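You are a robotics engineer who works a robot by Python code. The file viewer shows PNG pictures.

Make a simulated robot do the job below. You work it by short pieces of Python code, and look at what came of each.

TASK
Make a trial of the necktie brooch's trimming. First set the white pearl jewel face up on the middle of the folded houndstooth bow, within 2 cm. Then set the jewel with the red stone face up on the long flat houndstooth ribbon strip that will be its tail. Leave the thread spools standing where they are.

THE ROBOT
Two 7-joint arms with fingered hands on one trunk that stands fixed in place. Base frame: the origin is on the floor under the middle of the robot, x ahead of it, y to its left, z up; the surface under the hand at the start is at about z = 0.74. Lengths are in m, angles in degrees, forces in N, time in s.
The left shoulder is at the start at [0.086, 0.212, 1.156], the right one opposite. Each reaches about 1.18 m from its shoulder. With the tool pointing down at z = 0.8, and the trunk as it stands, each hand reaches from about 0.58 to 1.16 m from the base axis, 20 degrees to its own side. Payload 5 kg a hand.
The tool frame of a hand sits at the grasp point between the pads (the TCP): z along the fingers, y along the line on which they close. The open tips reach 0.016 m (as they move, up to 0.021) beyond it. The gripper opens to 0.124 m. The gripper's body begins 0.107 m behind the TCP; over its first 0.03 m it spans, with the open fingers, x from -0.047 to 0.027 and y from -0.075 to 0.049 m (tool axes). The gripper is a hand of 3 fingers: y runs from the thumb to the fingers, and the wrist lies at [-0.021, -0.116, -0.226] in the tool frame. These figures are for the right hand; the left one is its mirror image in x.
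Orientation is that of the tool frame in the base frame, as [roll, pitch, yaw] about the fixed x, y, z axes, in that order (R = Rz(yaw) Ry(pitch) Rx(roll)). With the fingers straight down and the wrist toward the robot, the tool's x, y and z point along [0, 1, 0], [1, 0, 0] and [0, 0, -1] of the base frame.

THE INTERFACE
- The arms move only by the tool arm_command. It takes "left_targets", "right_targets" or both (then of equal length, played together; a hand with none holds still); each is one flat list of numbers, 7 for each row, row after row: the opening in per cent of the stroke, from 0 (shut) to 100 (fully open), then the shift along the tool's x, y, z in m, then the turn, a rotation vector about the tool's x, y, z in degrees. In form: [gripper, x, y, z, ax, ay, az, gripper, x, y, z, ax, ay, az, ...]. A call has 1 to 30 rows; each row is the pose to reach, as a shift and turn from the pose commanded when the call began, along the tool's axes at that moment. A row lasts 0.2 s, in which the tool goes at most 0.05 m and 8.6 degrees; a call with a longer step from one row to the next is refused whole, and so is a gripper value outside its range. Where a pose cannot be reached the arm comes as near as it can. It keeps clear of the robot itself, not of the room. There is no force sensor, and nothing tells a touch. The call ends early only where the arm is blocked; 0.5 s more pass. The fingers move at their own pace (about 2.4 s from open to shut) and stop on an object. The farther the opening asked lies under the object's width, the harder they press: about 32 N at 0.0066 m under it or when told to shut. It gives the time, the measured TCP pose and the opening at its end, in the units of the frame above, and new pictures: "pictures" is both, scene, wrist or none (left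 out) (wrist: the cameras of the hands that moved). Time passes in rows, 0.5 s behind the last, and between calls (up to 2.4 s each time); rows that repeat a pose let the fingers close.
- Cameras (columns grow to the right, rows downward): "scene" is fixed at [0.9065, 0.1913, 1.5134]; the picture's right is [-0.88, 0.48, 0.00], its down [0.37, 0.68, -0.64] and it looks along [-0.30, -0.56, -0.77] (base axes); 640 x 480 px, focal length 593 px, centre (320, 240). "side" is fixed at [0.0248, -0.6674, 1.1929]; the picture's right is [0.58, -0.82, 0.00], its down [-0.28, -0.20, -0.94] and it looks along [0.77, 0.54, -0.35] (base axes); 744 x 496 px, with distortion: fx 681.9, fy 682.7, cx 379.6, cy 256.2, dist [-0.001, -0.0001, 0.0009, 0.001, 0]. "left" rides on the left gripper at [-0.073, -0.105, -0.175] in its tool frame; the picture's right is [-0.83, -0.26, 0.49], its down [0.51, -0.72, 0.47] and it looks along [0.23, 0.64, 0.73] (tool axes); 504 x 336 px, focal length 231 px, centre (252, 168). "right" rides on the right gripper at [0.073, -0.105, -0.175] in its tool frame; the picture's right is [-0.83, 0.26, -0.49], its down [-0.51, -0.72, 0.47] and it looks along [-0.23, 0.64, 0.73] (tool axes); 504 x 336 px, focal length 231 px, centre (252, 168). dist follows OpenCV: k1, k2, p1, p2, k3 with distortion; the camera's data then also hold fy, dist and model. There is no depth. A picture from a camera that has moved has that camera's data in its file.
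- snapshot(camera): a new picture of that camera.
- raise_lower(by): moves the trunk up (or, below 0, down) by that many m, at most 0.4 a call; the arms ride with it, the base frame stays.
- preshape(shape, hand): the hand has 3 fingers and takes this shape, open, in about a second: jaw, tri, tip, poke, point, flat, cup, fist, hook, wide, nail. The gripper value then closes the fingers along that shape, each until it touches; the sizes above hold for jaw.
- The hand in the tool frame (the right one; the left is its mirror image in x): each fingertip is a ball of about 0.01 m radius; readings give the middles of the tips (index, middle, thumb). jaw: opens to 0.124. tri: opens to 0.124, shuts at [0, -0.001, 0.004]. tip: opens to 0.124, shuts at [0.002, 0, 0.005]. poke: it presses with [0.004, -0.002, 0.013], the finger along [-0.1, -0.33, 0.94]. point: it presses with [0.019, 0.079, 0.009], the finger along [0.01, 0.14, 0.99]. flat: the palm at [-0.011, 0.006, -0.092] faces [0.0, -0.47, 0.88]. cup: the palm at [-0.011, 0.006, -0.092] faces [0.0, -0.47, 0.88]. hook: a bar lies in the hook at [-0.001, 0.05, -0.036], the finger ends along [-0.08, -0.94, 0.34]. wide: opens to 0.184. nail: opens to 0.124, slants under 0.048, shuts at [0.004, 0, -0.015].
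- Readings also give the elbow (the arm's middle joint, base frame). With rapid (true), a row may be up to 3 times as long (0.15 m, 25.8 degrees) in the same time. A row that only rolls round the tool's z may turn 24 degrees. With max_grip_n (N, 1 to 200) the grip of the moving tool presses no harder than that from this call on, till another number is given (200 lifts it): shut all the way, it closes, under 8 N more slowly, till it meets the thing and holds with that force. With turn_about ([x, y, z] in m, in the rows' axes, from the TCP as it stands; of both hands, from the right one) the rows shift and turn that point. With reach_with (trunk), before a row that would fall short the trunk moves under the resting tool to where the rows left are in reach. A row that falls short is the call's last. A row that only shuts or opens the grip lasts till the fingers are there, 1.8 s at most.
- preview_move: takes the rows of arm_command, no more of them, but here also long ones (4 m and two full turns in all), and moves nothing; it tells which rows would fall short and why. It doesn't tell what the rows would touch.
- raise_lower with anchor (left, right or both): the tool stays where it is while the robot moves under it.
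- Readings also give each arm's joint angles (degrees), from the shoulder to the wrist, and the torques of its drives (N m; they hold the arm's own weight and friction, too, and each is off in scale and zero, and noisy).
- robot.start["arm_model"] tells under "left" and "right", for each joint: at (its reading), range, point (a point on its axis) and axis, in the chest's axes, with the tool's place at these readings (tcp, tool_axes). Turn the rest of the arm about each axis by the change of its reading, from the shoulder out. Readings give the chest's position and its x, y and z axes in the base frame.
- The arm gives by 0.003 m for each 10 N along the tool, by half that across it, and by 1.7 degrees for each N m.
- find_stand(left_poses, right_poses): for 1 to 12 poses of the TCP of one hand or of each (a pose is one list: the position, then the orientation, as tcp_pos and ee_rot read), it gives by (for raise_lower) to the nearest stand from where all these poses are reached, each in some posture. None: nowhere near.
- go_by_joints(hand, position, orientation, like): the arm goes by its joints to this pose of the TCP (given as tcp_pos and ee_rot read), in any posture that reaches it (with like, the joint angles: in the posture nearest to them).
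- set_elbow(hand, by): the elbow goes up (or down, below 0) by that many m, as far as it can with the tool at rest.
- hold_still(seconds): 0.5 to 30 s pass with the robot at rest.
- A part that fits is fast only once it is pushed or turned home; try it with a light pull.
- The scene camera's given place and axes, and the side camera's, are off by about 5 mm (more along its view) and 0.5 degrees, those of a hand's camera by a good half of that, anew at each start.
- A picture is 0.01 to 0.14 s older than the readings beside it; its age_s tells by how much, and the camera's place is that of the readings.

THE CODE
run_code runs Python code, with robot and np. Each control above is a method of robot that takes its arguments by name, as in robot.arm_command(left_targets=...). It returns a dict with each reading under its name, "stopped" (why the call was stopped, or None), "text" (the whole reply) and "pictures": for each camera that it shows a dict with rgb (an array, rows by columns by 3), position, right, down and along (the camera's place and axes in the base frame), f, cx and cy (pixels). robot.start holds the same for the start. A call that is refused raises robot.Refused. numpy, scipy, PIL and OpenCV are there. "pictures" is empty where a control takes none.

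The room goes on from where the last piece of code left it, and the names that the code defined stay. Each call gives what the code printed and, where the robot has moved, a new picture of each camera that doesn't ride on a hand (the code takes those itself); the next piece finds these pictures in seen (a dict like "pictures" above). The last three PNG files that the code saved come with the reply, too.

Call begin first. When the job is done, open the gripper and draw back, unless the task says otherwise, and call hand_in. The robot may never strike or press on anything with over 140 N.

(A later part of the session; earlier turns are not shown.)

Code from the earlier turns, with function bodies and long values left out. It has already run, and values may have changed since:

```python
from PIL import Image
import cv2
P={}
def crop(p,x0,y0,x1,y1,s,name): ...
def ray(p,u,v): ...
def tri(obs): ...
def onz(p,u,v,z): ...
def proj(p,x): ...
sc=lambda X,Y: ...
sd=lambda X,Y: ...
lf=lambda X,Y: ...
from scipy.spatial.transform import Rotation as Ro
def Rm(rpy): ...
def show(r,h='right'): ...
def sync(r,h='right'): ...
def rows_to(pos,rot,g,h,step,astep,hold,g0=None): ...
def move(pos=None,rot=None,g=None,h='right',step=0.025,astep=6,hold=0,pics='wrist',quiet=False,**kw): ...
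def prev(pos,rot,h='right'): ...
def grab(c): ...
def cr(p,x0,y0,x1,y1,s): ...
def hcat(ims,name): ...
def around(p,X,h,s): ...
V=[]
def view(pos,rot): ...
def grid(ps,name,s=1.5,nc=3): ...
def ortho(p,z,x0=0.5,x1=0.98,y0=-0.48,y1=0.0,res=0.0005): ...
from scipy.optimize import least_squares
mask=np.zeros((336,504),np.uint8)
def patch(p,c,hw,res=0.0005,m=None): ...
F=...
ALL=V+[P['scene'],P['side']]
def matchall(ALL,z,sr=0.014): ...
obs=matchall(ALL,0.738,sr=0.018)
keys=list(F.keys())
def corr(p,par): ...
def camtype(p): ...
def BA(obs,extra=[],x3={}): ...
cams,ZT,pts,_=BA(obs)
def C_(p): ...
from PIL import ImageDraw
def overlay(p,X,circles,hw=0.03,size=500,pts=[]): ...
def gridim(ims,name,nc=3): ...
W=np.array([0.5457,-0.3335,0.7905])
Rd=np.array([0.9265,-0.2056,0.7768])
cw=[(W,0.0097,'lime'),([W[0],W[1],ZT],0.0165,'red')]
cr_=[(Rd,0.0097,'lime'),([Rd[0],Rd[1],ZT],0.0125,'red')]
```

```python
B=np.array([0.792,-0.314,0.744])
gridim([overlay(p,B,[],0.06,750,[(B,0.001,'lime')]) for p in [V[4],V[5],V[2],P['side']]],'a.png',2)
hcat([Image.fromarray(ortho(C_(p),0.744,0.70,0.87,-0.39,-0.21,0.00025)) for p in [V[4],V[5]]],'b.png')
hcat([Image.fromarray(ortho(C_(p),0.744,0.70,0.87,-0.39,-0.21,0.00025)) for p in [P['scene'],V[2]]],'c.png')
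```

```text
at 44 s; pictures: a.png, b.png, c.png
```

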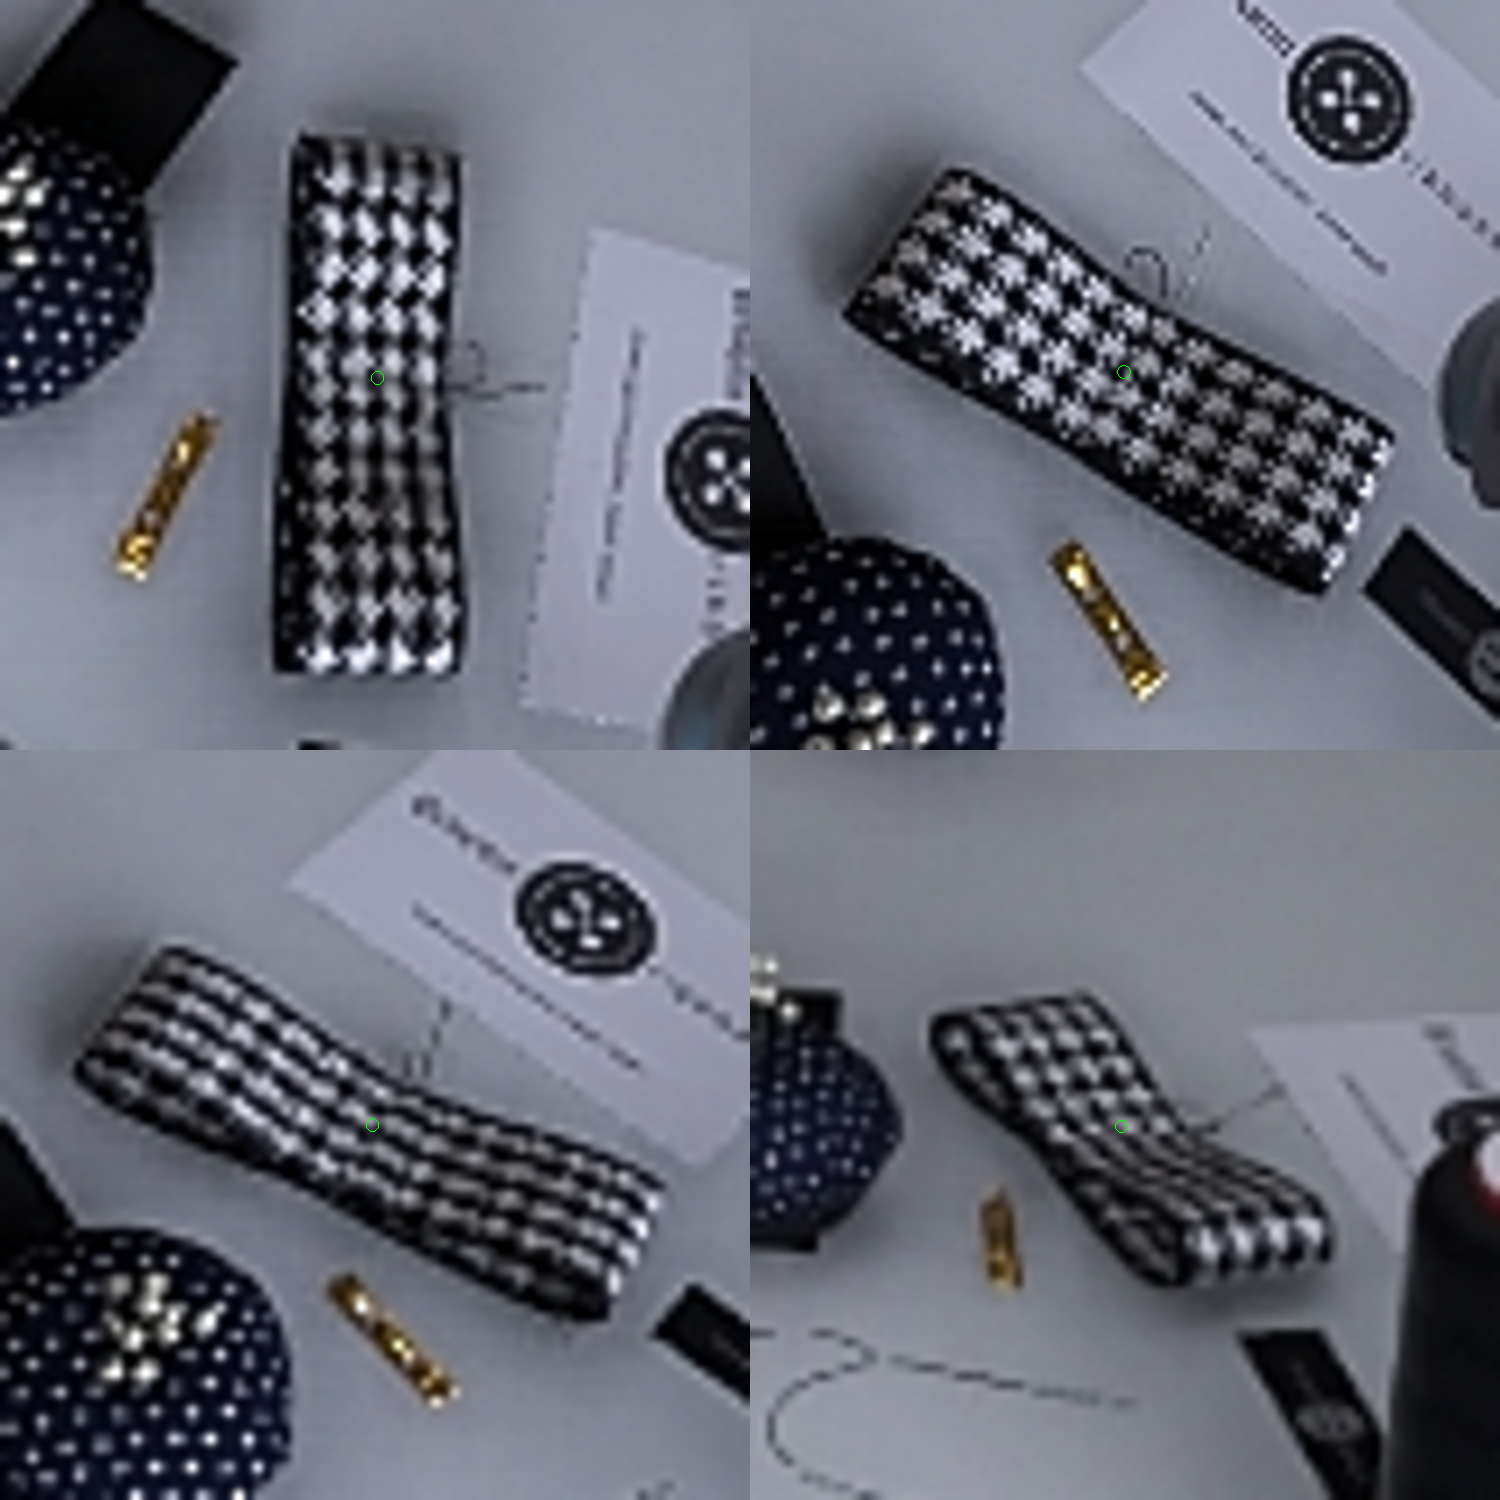

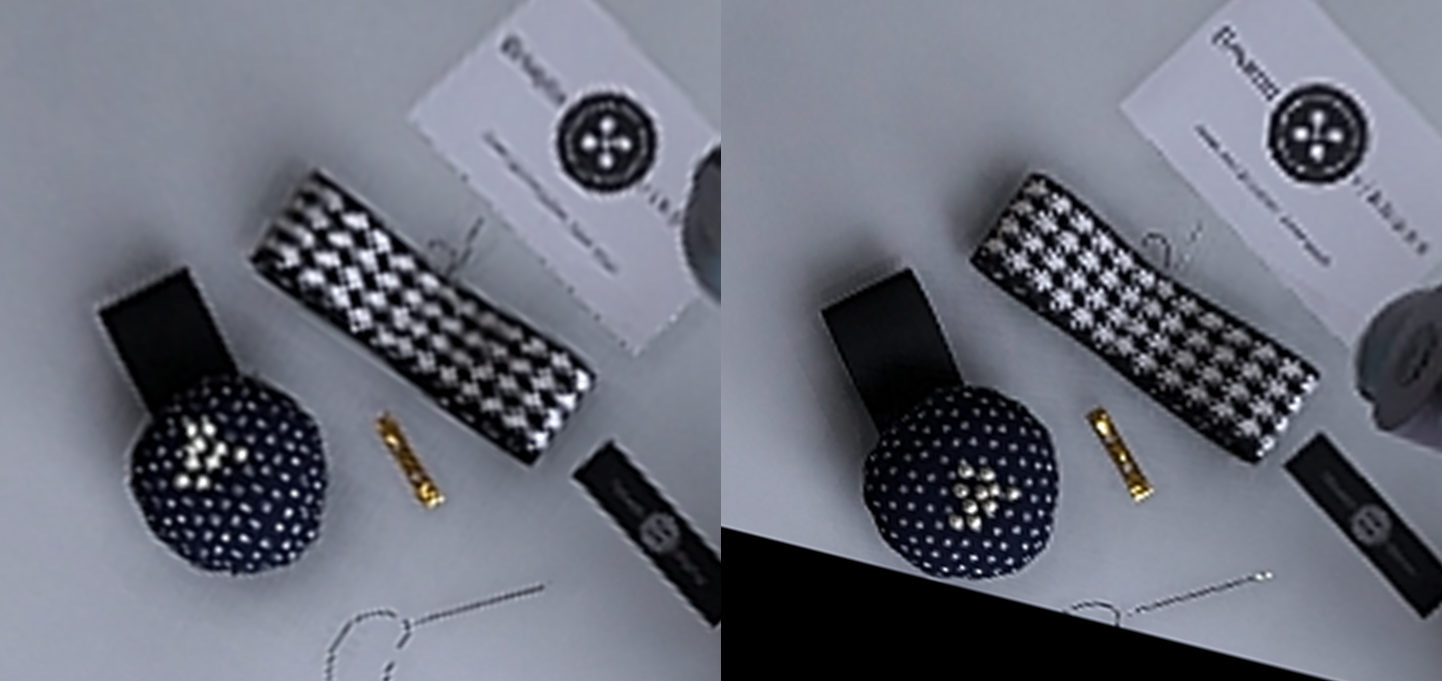

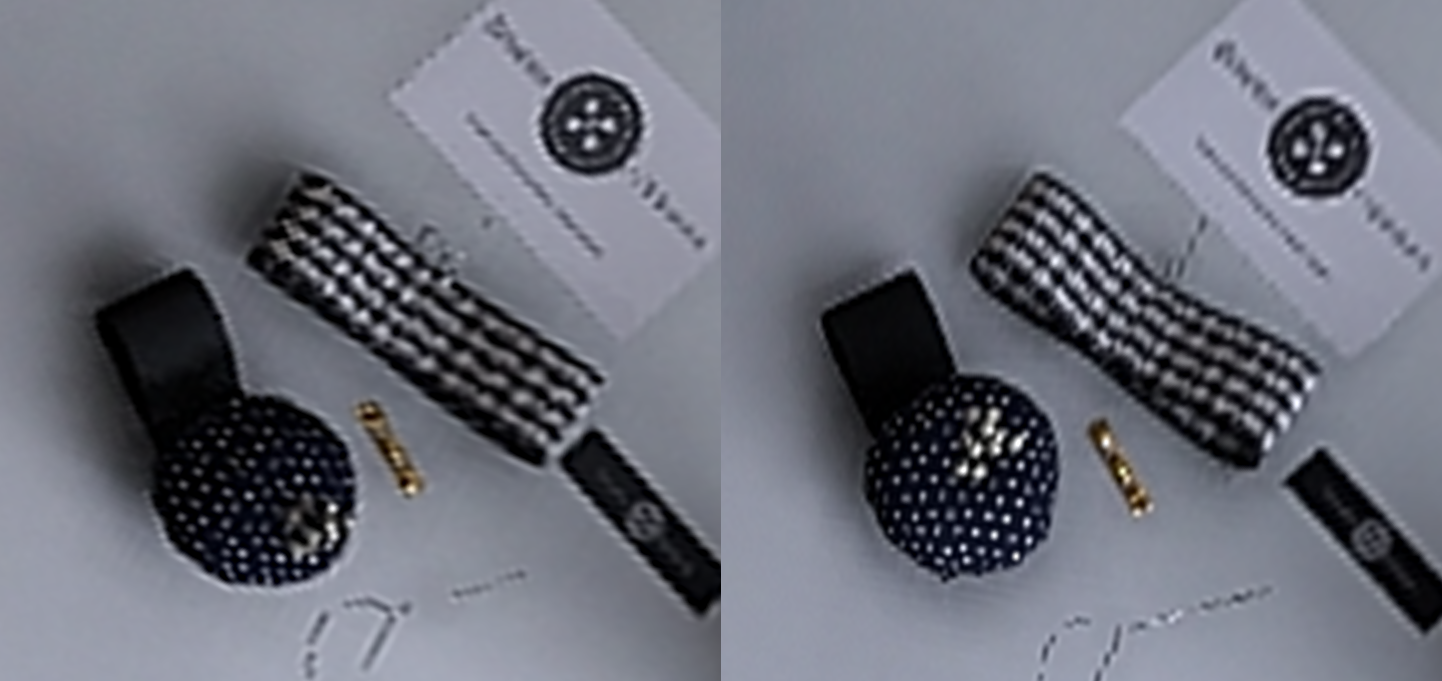

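```python
B=np.array([0.7905,-0.3159,0.742])
W=np.array([0.5455,-0.3335,0.791]);Rd=np.array([0.9265,-0.2056,0.7778])
r=move([0.66,-0.30,0.89],[180,0,60],pics=None)
r=move([0.5455,-0.3335,0.87],[180,0,56],pics=None)
r=move([0.5455,-0.3335,0.83],g=30,step=0.01,hold=2,pics=None)
r=robot.hold_still(seconds=1.0);show(r)
def tipsw(r):
    R=Rm(r['right_ee_rot']);return np.array(r['right_tcp_pos'])+R.apply(np.array(r['right_fingertips']))
def look(X,r,circles=[],hw=0.05,name='a.png',size=600):
    T=tipsw(r);print('tips',T[0],T[2],'mid',(T[0]+T[2])/2)
    ps=[grab(c) for c in ['side','scene','right']]
    hcat([overlay(p,X,circles,hw,size,[(T[0],0.01,'yellow'),(T[2],0.01,'yellow')]) for p in ps],name)
    return ps
ps=look(W+[0,0,0.03],r,[(W,0.0097,'lime')],0.06)
```

```text
t 46.4 stop None pos [0.6603, -0.3013, 0.8896] rot [179.9, 0.2, 60.1] w 0.0477 tips [[-0.0012, 0.0348, 0.0046], [-0.013, -0.0044, -0.0575], [0.0001, -0.0356, 0.0049]] q [-40.1, 123.2, 46.4, 124.5, 46.6, -71.2, 109.8]
t 47.9 stop None pos [0.5463, -0.3353, 0.8709] rot [179.8, -0.2, 56.3] w 0.0477 tips [[-0.0012, 0.0348, 0.0046], [-0.013, -0.0044, -0.0575], [0.0001, -0.0356, 0.0049]] q [-38.0, 111.2, 40.5, 138.4, 37.9, -78.3, 114.6]
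t 49.4 stop None pos [0.5463, -0.3341, 0.8296] rot [179.9, 0.0, 55.8] w 0.0375 tips [[0.0009, 0.0277, 0.0042], [-0.013, -0.0044, -0.0575], [-0.0002, -0.0297, 0.0044]] q [-42.9, 113.8, 39.1, 136.3, 33.4, -76.7, 119.3]
t 50.4 stop None pos [0.5463, -0.3341, 0.8296] rot [179.9, 0.0, 55.8] w 0.0375 tips [[0.0009, 0.0277, 0.0042], [-0.013, -0.0044, -0.0575], [-0.0002, -0.0297, 0.0044]] q [-42.9, 113.8, 39.1, 136.3, 33.4, -76.7, 119.3]
tips [ 0.5697 -0.3489  0.8254] [ 0.5216 -0.3176  0.8251] mid [ 0.5457 -0.3333  0.8253]
at 50 s; pictures: scene, side, a.png
```

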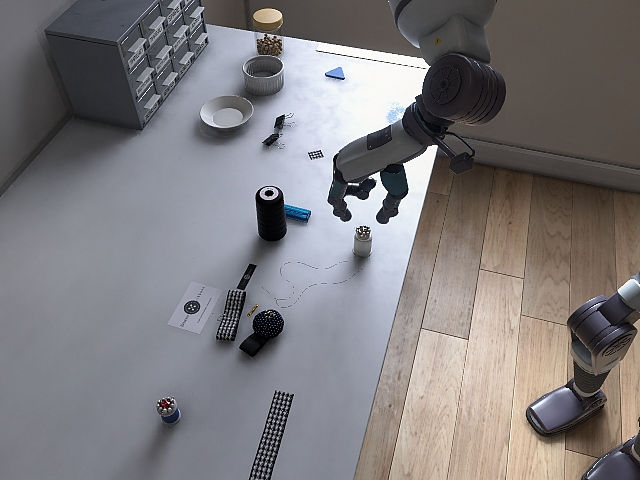

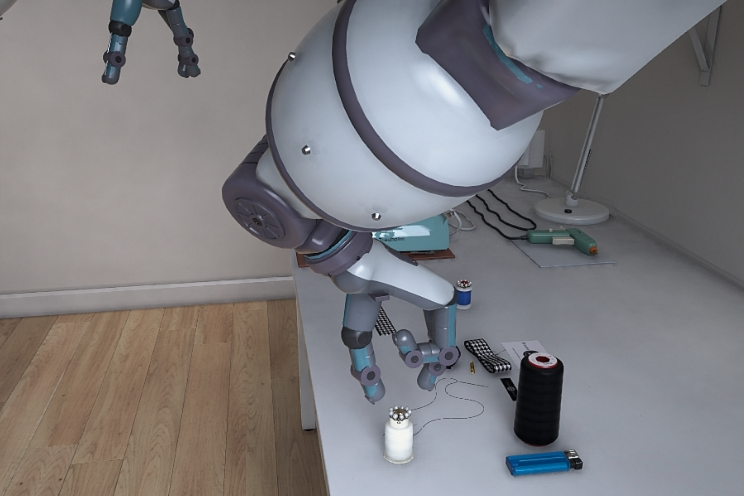

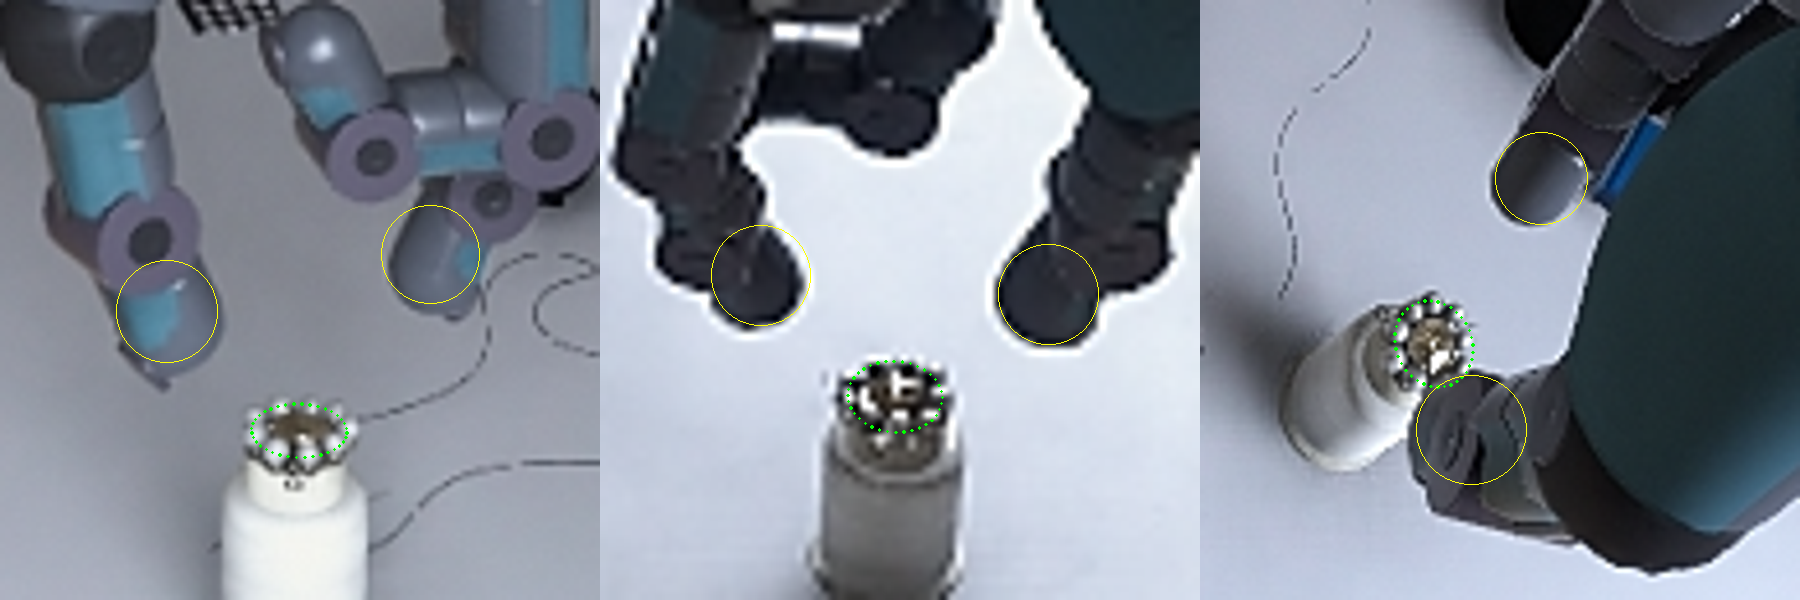

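```python
r=move([0.5455,-0.3335,0.810],step=0.005,hold=2,pics=None)
r=move([0.5455,-0.3335,0.7995],step=0.003,hold=2,pics=None)
r=robot.hold_still(seconds=0.6);show(r)
ps=look(W,r,[(W,0.0097,'lime')],0.045)
```

```text
t 51.7 stop None pos [0.5453, -0.3341, 0.8099] rot [179.9, 0.1, 55.8] w 0.0375 tips [[0.0009, 0.0277, 0.0042], [-0.013, -0.0044, -0.0575], [-0.0002, -0.0297, 0.0044]] q [-45.2, 115.0, 38.6, 135.1, 31.3, -75.8, 121.3]
t 53.0 stop None pos [0.5469, -0.3339, 0.801] rot [179.9, 0.0, 55.8] w 0.0375 tips [[0.0009, 0.0277, 0.0042], [-0.013, -0.0044, -0.0575], [-0.0002, -0.0297, 0.0044]] q [-46.4, 115.6, 38.4, 134.4, 30.3, -75.4, 122.2]
t 53.6 stop None pos [0.5468, -0.3339, 0.801] rot [179.9, 0.0, 55.8] w 0.0375 tips [[0.0009, 0.0277, 0.0042], [-0.013, -0.0044, -0.0575], [-0.0002, -0.0297, 0.0044]] q [-46.4, 115.6, 38.4, 134.4, 30.3, -75.4, 122.2]
tips [ 0.5702 -0.3487  0.7968] [ 0.5221 -0.3174  0.7965] mid [ 0.5462 -0.3331  0.7967]
at 54 s; pictures: scene, side, a.png
```

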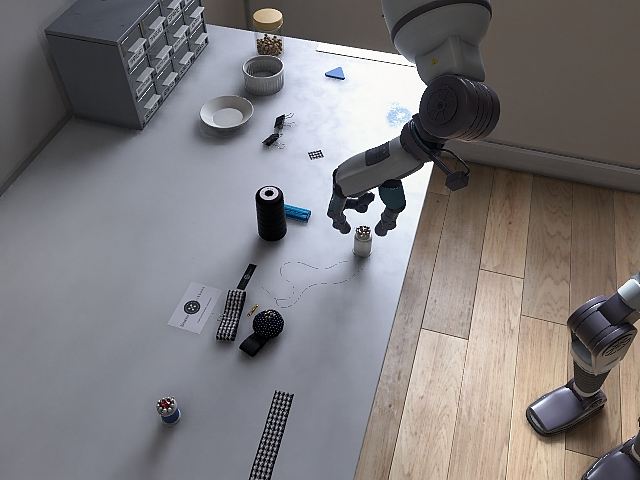

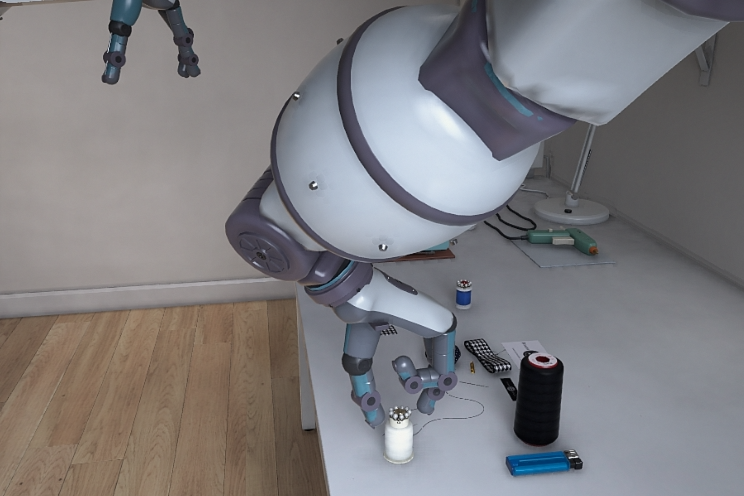

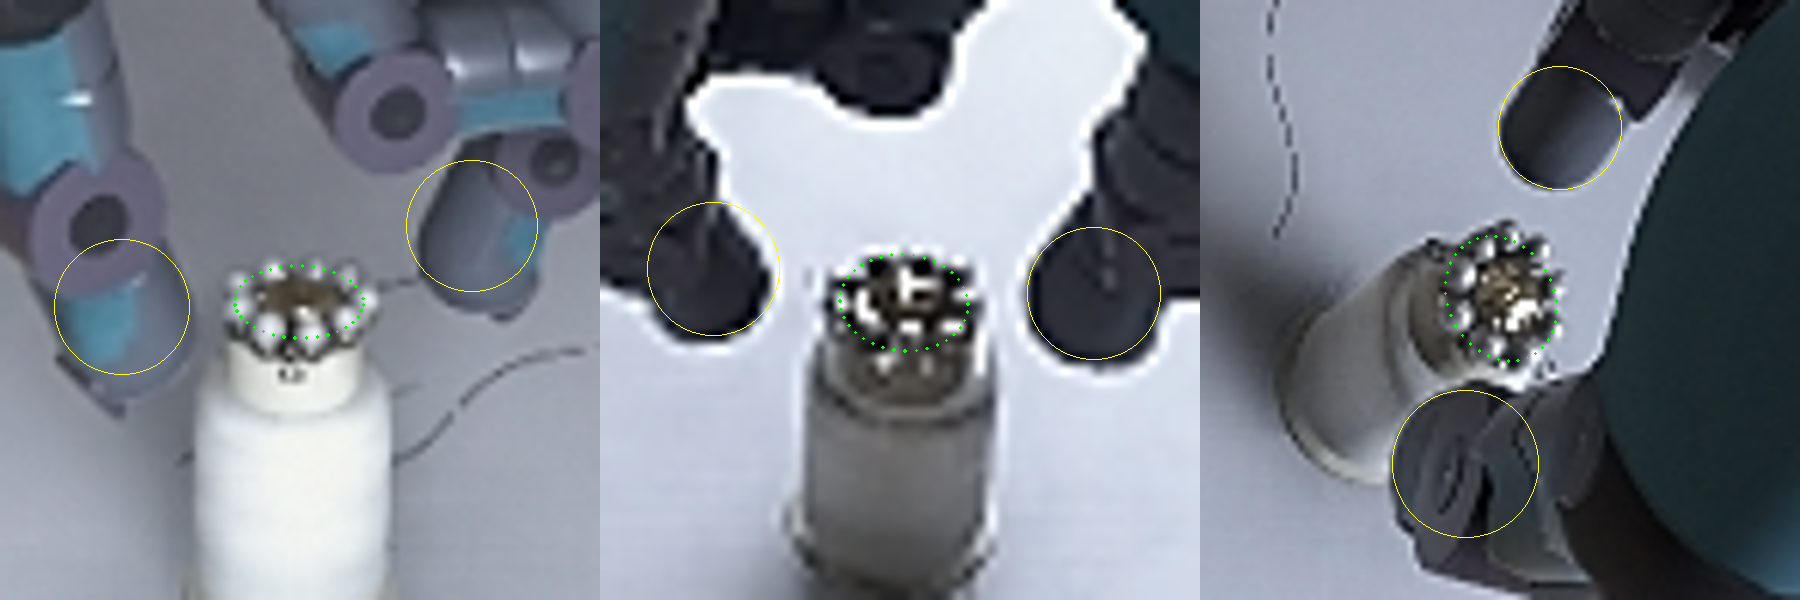

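```python
r=move([0.5455,-0.3335,0.7975],step=0.002,hold=2,pics=None)
print(tipsw(r))
if abs(r['right_tcp_pos'][2]-0.7988)<0.0013:
    r=move(g=0,hold=12,pics=None,max_grip_n=4)
    r=robot.hold_still(seconds=1.0);show(r)
ps=look(W,r,[(W,0.0097,'lime')],0.045)
```

```text
t 54.5 stop None pos [0.5451, -0.3356, 0.7975] rot [179.9, 0.0, 55.8] w 0.0375 tips [[0.0009, 0.0277, 0.0042], [-0.013, -0.0044, -0.0575], [-0.0002, -0.0297, 0.0044]] q [-46.6, 115.6, 38.3, 134.3, 30.0, -75.2, 122.4]
[[ 0.5685 -0.3504  0.7933]
 [ 0.5341 -0.3438  0.855 ]
 [ 0.5204 -0.3191  0.793 ]]
t 57.9 stop None pos [0.5452, -0.3355, 0.7977] rot [179.9, 0.0, 55.8] w 0.0187 tips [[0.0012, 0.0195, 0.0044], [-0.0134, -0.0046, -0.0667], [0.0, -0.0189, 0.0045]] q [-46.6, 115.6, 38.3, 134.3, 30.0, -75.2, 122.4]
t 58.9 stop None pos [0.5452, -0.3355, 0.7977] rot [179.9, 0.0, 55.8] w 0.0187 tips [[0.0012, 0.0195, 0.0044], [-0.0134, -0.0046, -0.0667], [0.0, -0.0189, 0.0045]] q [-46.6, 115.6, 38.3, 134.3, 30.0, -75.2, 122.4]
tips [ 0.562  -0.3455  0.7933] [ 0.5296 -0.3249  0.7932] mid [ 0.5458 -0.3352  0.7933]
at 59 s; pictures: scene, side, a.png
```

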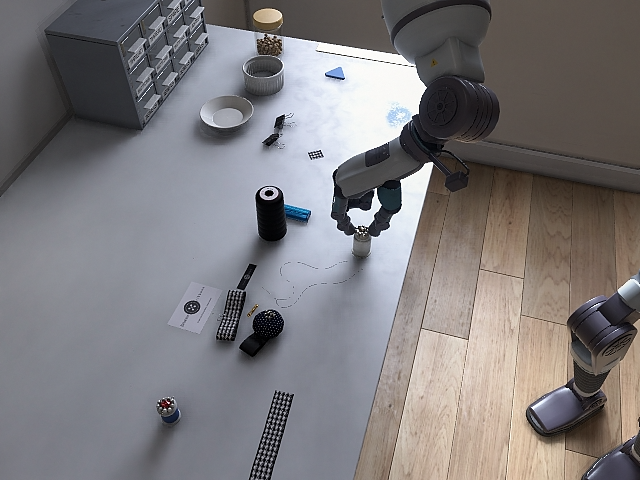

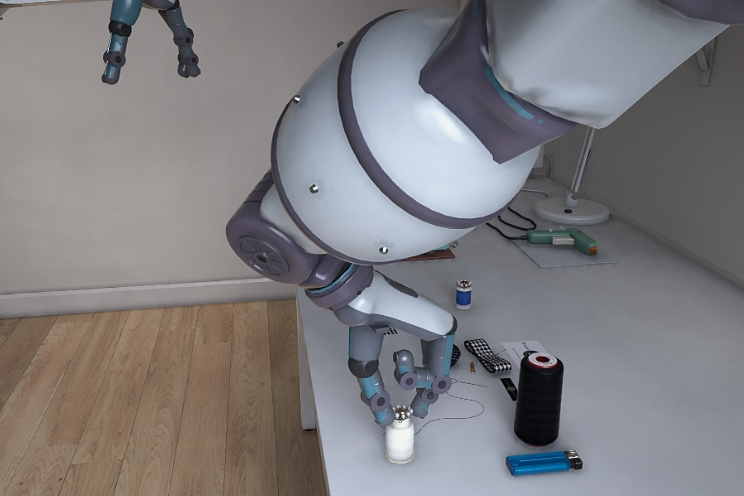

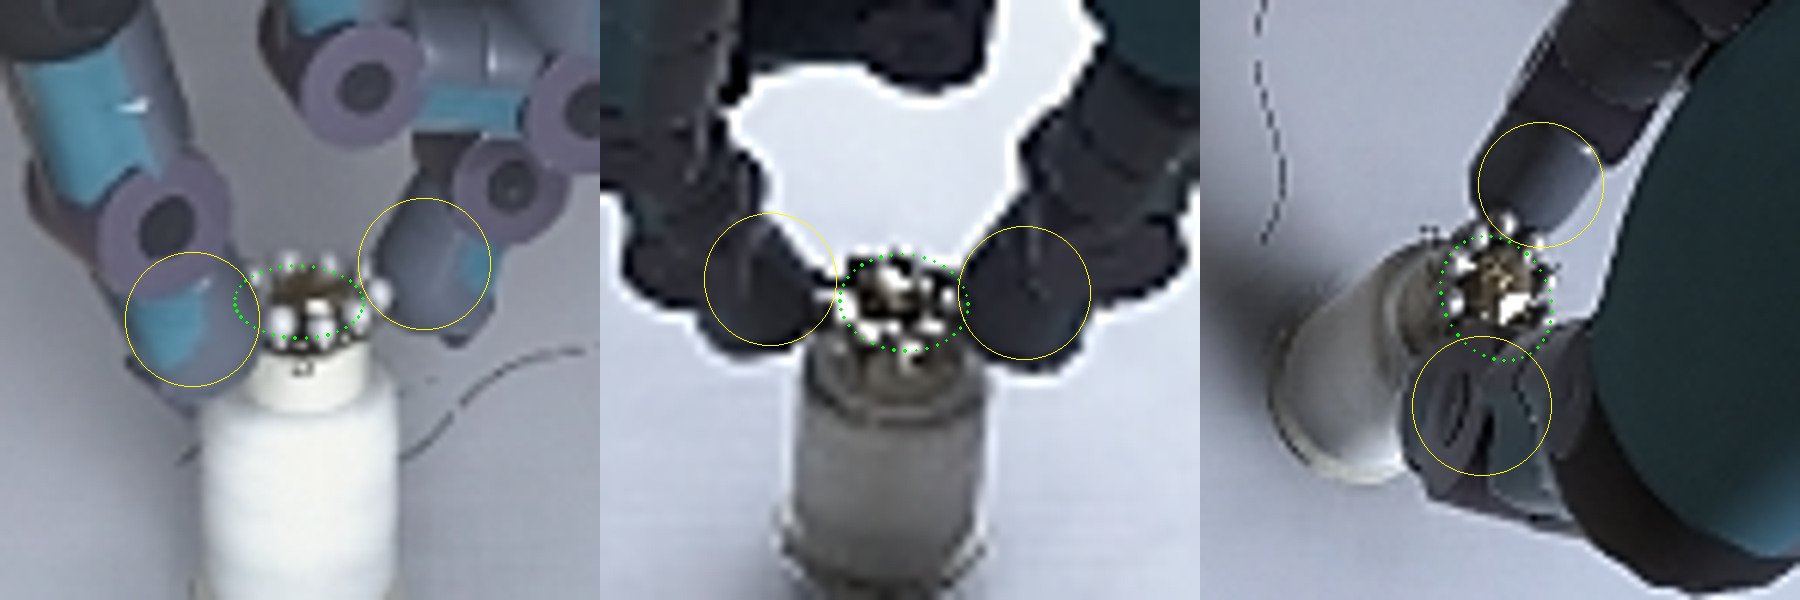

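```python
r=move([0.5455,-0.3335,0.8025],step=0.002,hold=2,pics=None)
ps=look(W,r,[(W,0.0097,'lime'),([W[0],W[1],ZT],0.0165,'red')],0.065)
```

```text
t 60.0 stop None pos [0.5458, -0.3348, 0.8019] rot [179.9, 0.0, 55.8] w 0.0212 tips [[0.0012, 0.0195, 0.0044], [-0.0134, -0.0046, -0.0667], [0.0003, -0.019, 0.003]] q [-46.0, 115.4, 38.4, 134.5, 30.5, -75.4, 121.9]
tips [ 0.5626 -0.3448  0.7975] [ 0.5303 -0.3239  0.7989] mid [ 0.5464 -0.3343  0.7982]
at 60 s; pictures: scene, side, a.png
```

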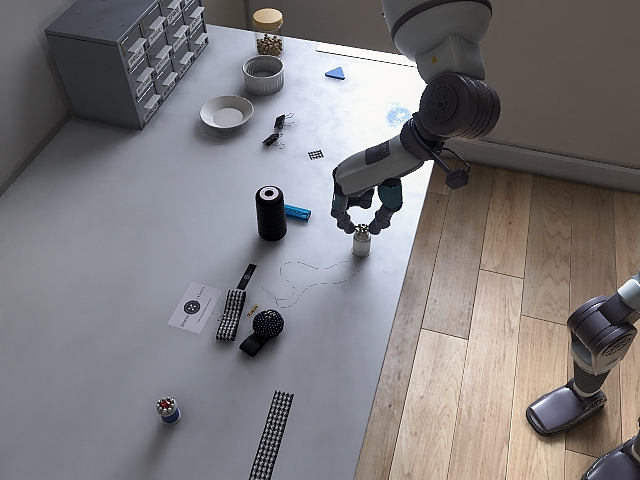

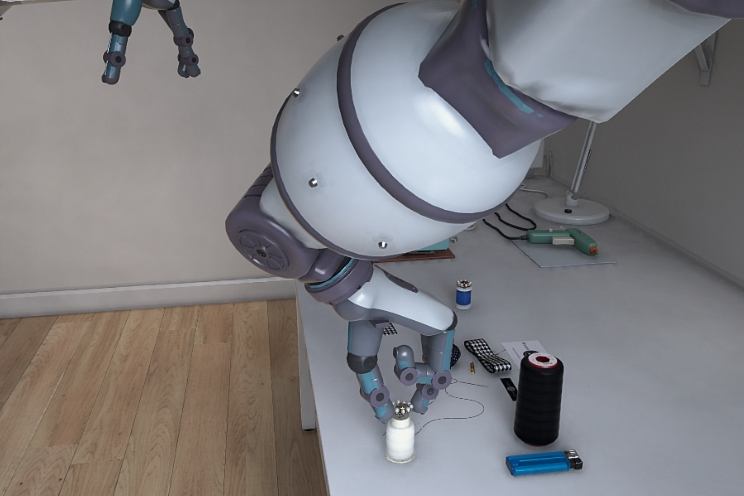

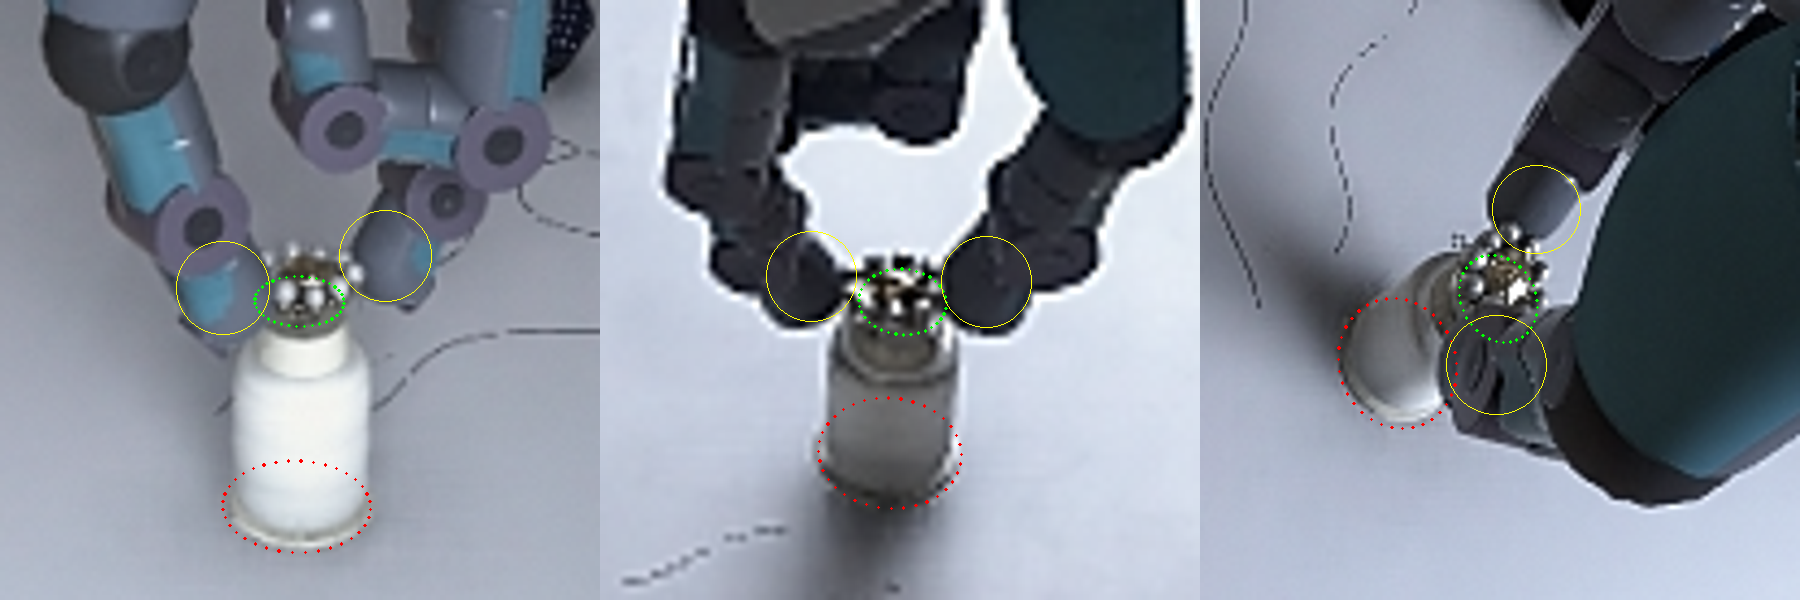

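```python
r=move([0.5455,-0.3335,0.835],step=0.005,hold=2,pics=None)
r=robot.hold_still(seconds=1.0);show(r)
T=tipsw(r);M=(T[0]+T[2])/2
ps=look(M,r,[(M+[0,0,-0.001],0.0097,'lime')],0.035)
hcat([overlay(p,M,[],0.035,600) for p in ps],'b.png')
```

```text
t 61.9 stop None pos [0.5454, -0.3347, 0.8354] rot [180.0, -0.1, 55.9] w 0.0212 tips [[0.0012, 0.0195, 0.0044], [-0.0134, -0.0046, -0.0667], [0.0003, -0.019, 0.003]] q [-41.9, 113.6, 38.8, 136.6, 34.0, -76.8, 118.9]
t 62.9 stop None pos [0.5454, -0.3348, 0.8353] rot [179.9, -0.1, 55.9] w 0.0211 tips [[0.0012, 0.0195, 0.0044], [-0.0134, -0.0046, -0.0667], [0.0009, -0.0191, 0.003]] q [-41.9, 113.6, 38.8, 136.6, 34.0, -76.8, 118.9]
tips [ 0.5622 -0.3447  0.8309] [ 0.5301 -0.3233  0.8323] mid [ 0.5462 -0.334   0.8316]
at 63 s; pictures: scene, side, a.png, b.png
```

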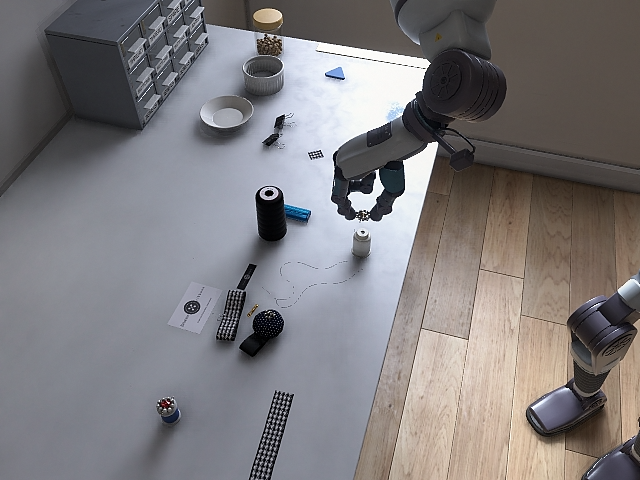

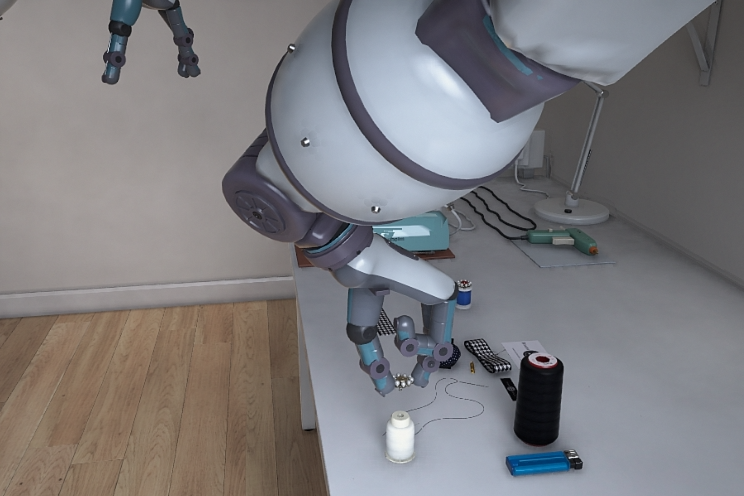

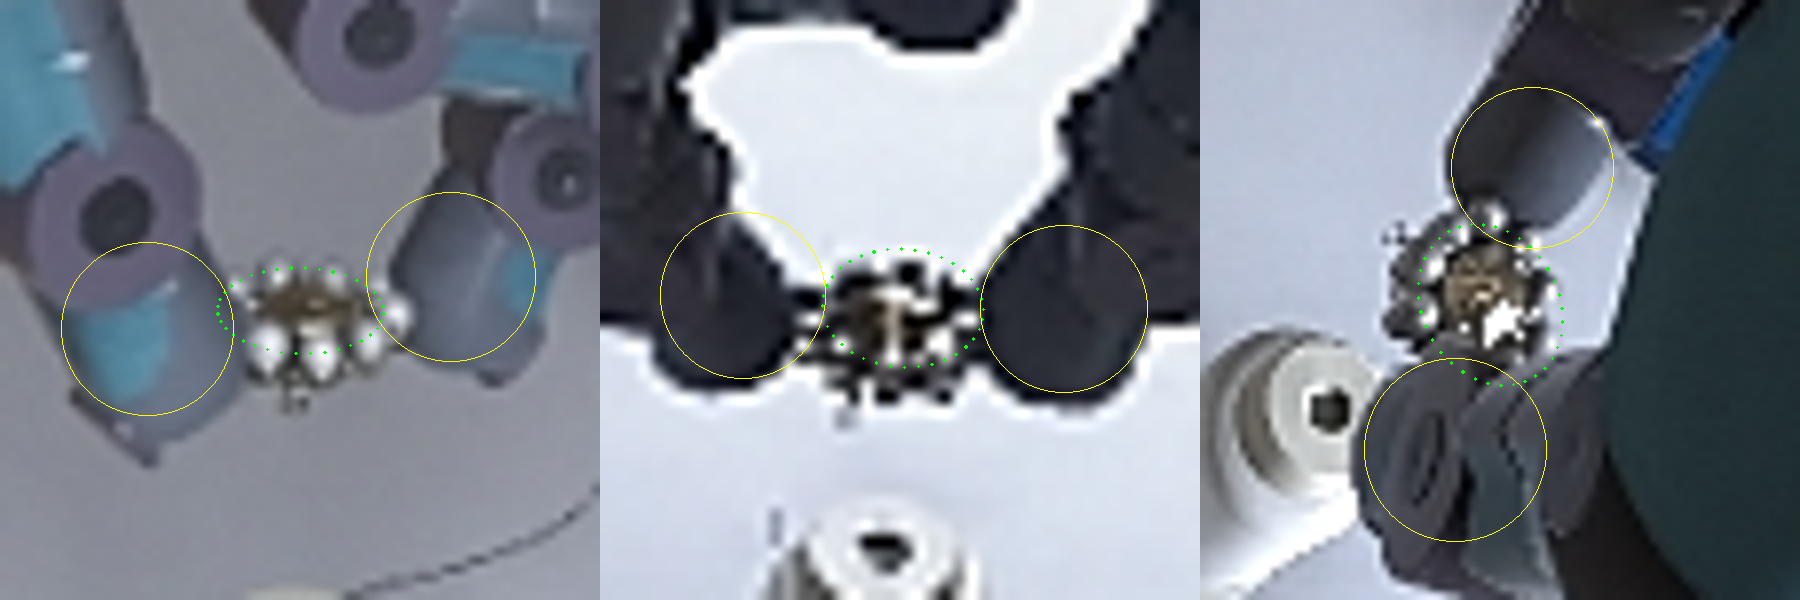

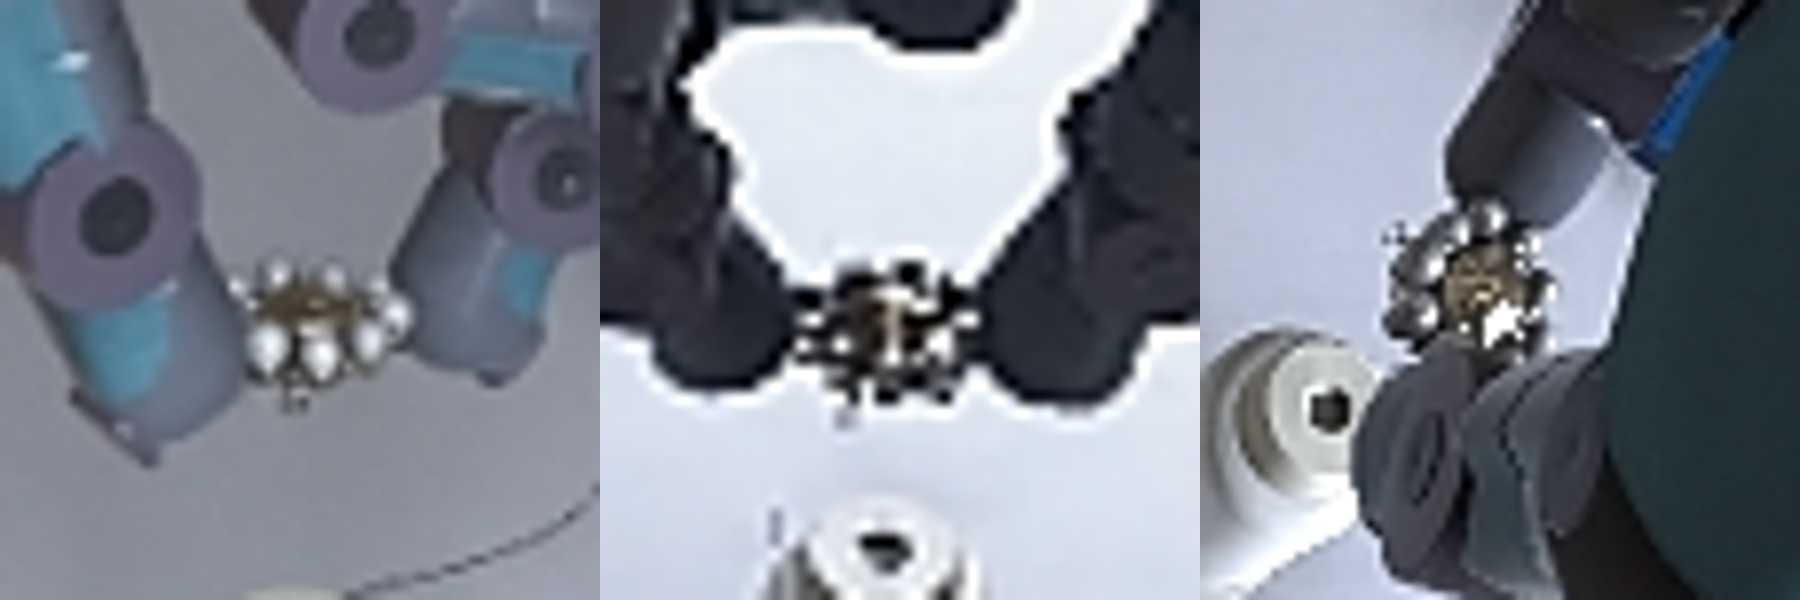

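```python
def ov_uv(p,X,hw,size,a,b):
    q=C_(p);u,v=proj(q,X);d=(np.array(X)-q['position'])@q['along'];h=int(hw*q['f']/d)+1
    x0,y0=round(u)-h,round(v)-h;s=size/(2*h)
    return (q,x0+a/s,y0+b/s)
J,e=tri([ov_uv(ps[0],M,0.035,600,313,312),ov_uv(ps[1],M,0.035,600,288,328),ov_uv(ps[2],M,0.035,600,284,288)])
Jt=Rm(r['right_ee_rot']).inv().apply(J-np.array(r['right_tcp_pos']));print(J,e,Jt)
r=move([0.5455,-0.3335,0.86],step=0.01,pics=None)
Rb=Rm([180,0,55])
tb=B-Rb.apply(Jt);print(tb)
r=move([tb[0],tb[1],0.86],Rb,step=0.015,pics=None)
r=move([tb[0],tb[1],0.795],Rb,step=0.008,hold=2,pics=None)
r=robot.hold_still(seconds=0.6);show(r)
def Jw(r): return np.array(r['right_tcp_pos'])+Rm(r['right_ee_rot']).apply(Jt)
print(Jw(r))
ps=look(B+[0,0,0.025],r,[(Jw(r),0.0097,'lime'),(B,0.012,'red')],0.07)
```

```text
[ 0.5485 -0.334   0.829 ] [0.0002, 0.0006, 0.0005] [0.0024 0.0021 0.0063]
t 63.9 stop None pos [0.5454, -0.3349, 0.861] rot [179.8, 0.0, 55.9] w 0.0208 tips [[0.0012, 0.0195, 0.0044], [-0.0134, -0.0046, -0.0667], [0.002, -0.019, 0.0025]] q [-38.6, 112.2, 39.3, 138.0, 37.0, -77.9, 116.4]
[ 0.7874 -0.3167  0.7483]
t 67.6 stop None pos [0.788, -0.3181, 0.8601] rot [-179.7, 0.3, 55.4] w 0.0201 tips [[0.0012, 0.0195, 0.0044], [-0.0134, -0.0046, -0.0667], [0.0008, -0.0202, 0.0025]] q [-44.1, 133.4, 47.6, 103.6, 54.0, -63.3, 106.4]
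t 70.1 stop None pos [0.7878, -0.3176, 0.7969] rot [-180.0, 0.3, 54.8] w 0.0201 tips [[0.0012, 0.0195, 0.0044], [-0.0134, -0.0046, -0.0667], [0.0008, -0.0202, 0.0025]] q [-50.0, 135.1, 47.2, 100.8, 49.2, -61.0, 110.9]
t 70.7 stop None pos [0.7877, -0.3175, 0.7967] rot [-180.0, 0.3, 54.8] w 0.0201 tips [[0.0012, 0.0195, 0.0044], [-0.0134, -0.0046, -0.0667], [0.0008, -0.0202, 0.0025]] q [-50.0, 135.1, 47.2, 100.8, 49.2, -61.0, 111.0]
[ 0.7908 -0.3168  0.7904]
tips [ 0.8043 -0.3278  0.7923] [ 0.7716 -0.3052  0.7942] mid [ 0.788  -0.3165  0.7932]
at 71 s; pictures: scene, side, a.png
```

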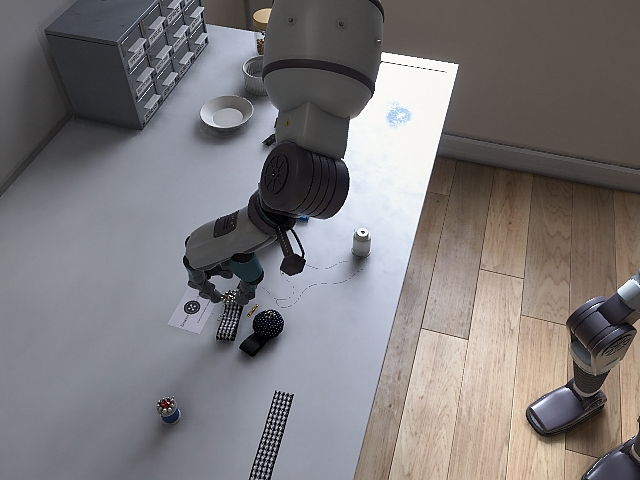

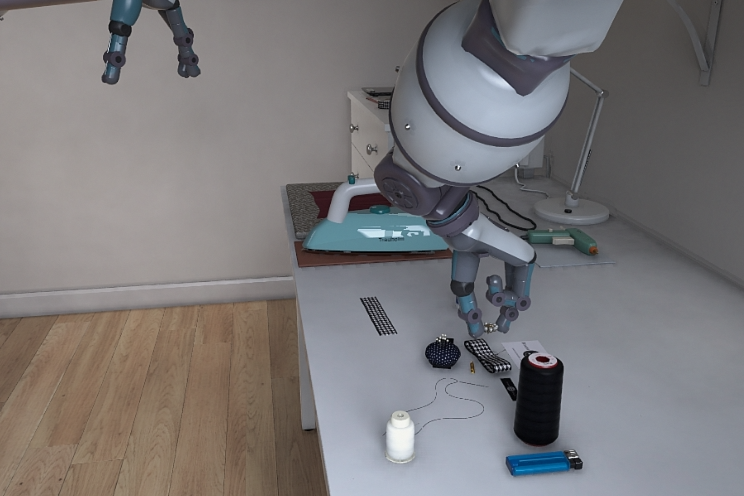

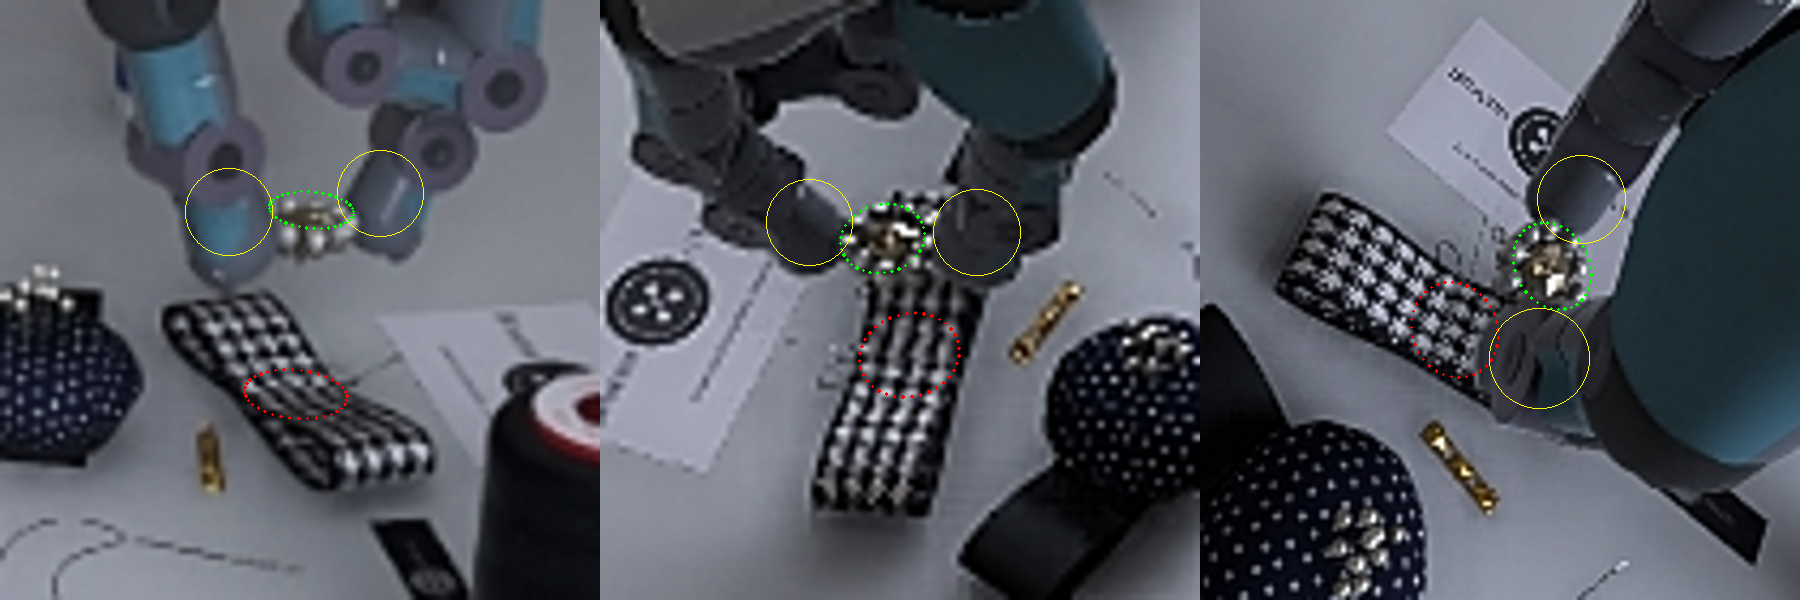

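```python
X=B+[0,0,0.025]
print(tri([ov_uv(ps[0],X,0.07,600,314,223),ov_uv(ps[1],X,0.07,600,293,235)]))
r=move([tb[0]+0.001,tb[1],0.770],Rb,step=0.004,hold=2,pics=None)
r=robot.hold_still(seconds=0.6);show(r)
print(Jw(r))
X=B+[0,0,0.012]
ps=look(X,r,[(Jw(r),0.0097,'lime'),(B,0.012,'red')],0.05)
hcat([overlay(p,X,[],0.05,600) for p in ps],'b.png')
```

```text
(array([ 0.7882, -0.3184,  0.7883]), [0.0004, 0.0004])
t 72.5 stop None pos [0.7886, -0.3182, 0.7702] rot [-179.9, 0.3, 54.8] w 0.0201 tips [[0.0012, 0.0195, 0.0044], [-0.0134, -0.0046, -0.0667], [0.0008, -0.0202, 0.0025]] q [-52.3, 136.1, 46.8, 99.2, 47.6, -59.8, 112.4]
t 73.1 stop None pos [0.7886, -0.3181, 0.7704] rot [-180.0, 0.3, 54.8] w 0.0201 tips [[0.0012, 0.0195, 0.0044], [-0.0134, -0.0046, -0.0667], [0.0008, -0.0202, 0.0025]] q [-52.3, 136.1, 46.8, 99.2, 47.6, -59.8, 112.4]
[ 0.7917 -0.3174  0.7641]
tips [ 0.8052 -0.3284  0.766 ] [ 0.7725 -0.3058  0.7679] mid [ 0.7889 -0.3171  0.7669]
at 73 s; pictures: scene, side, a.png, b.png
```

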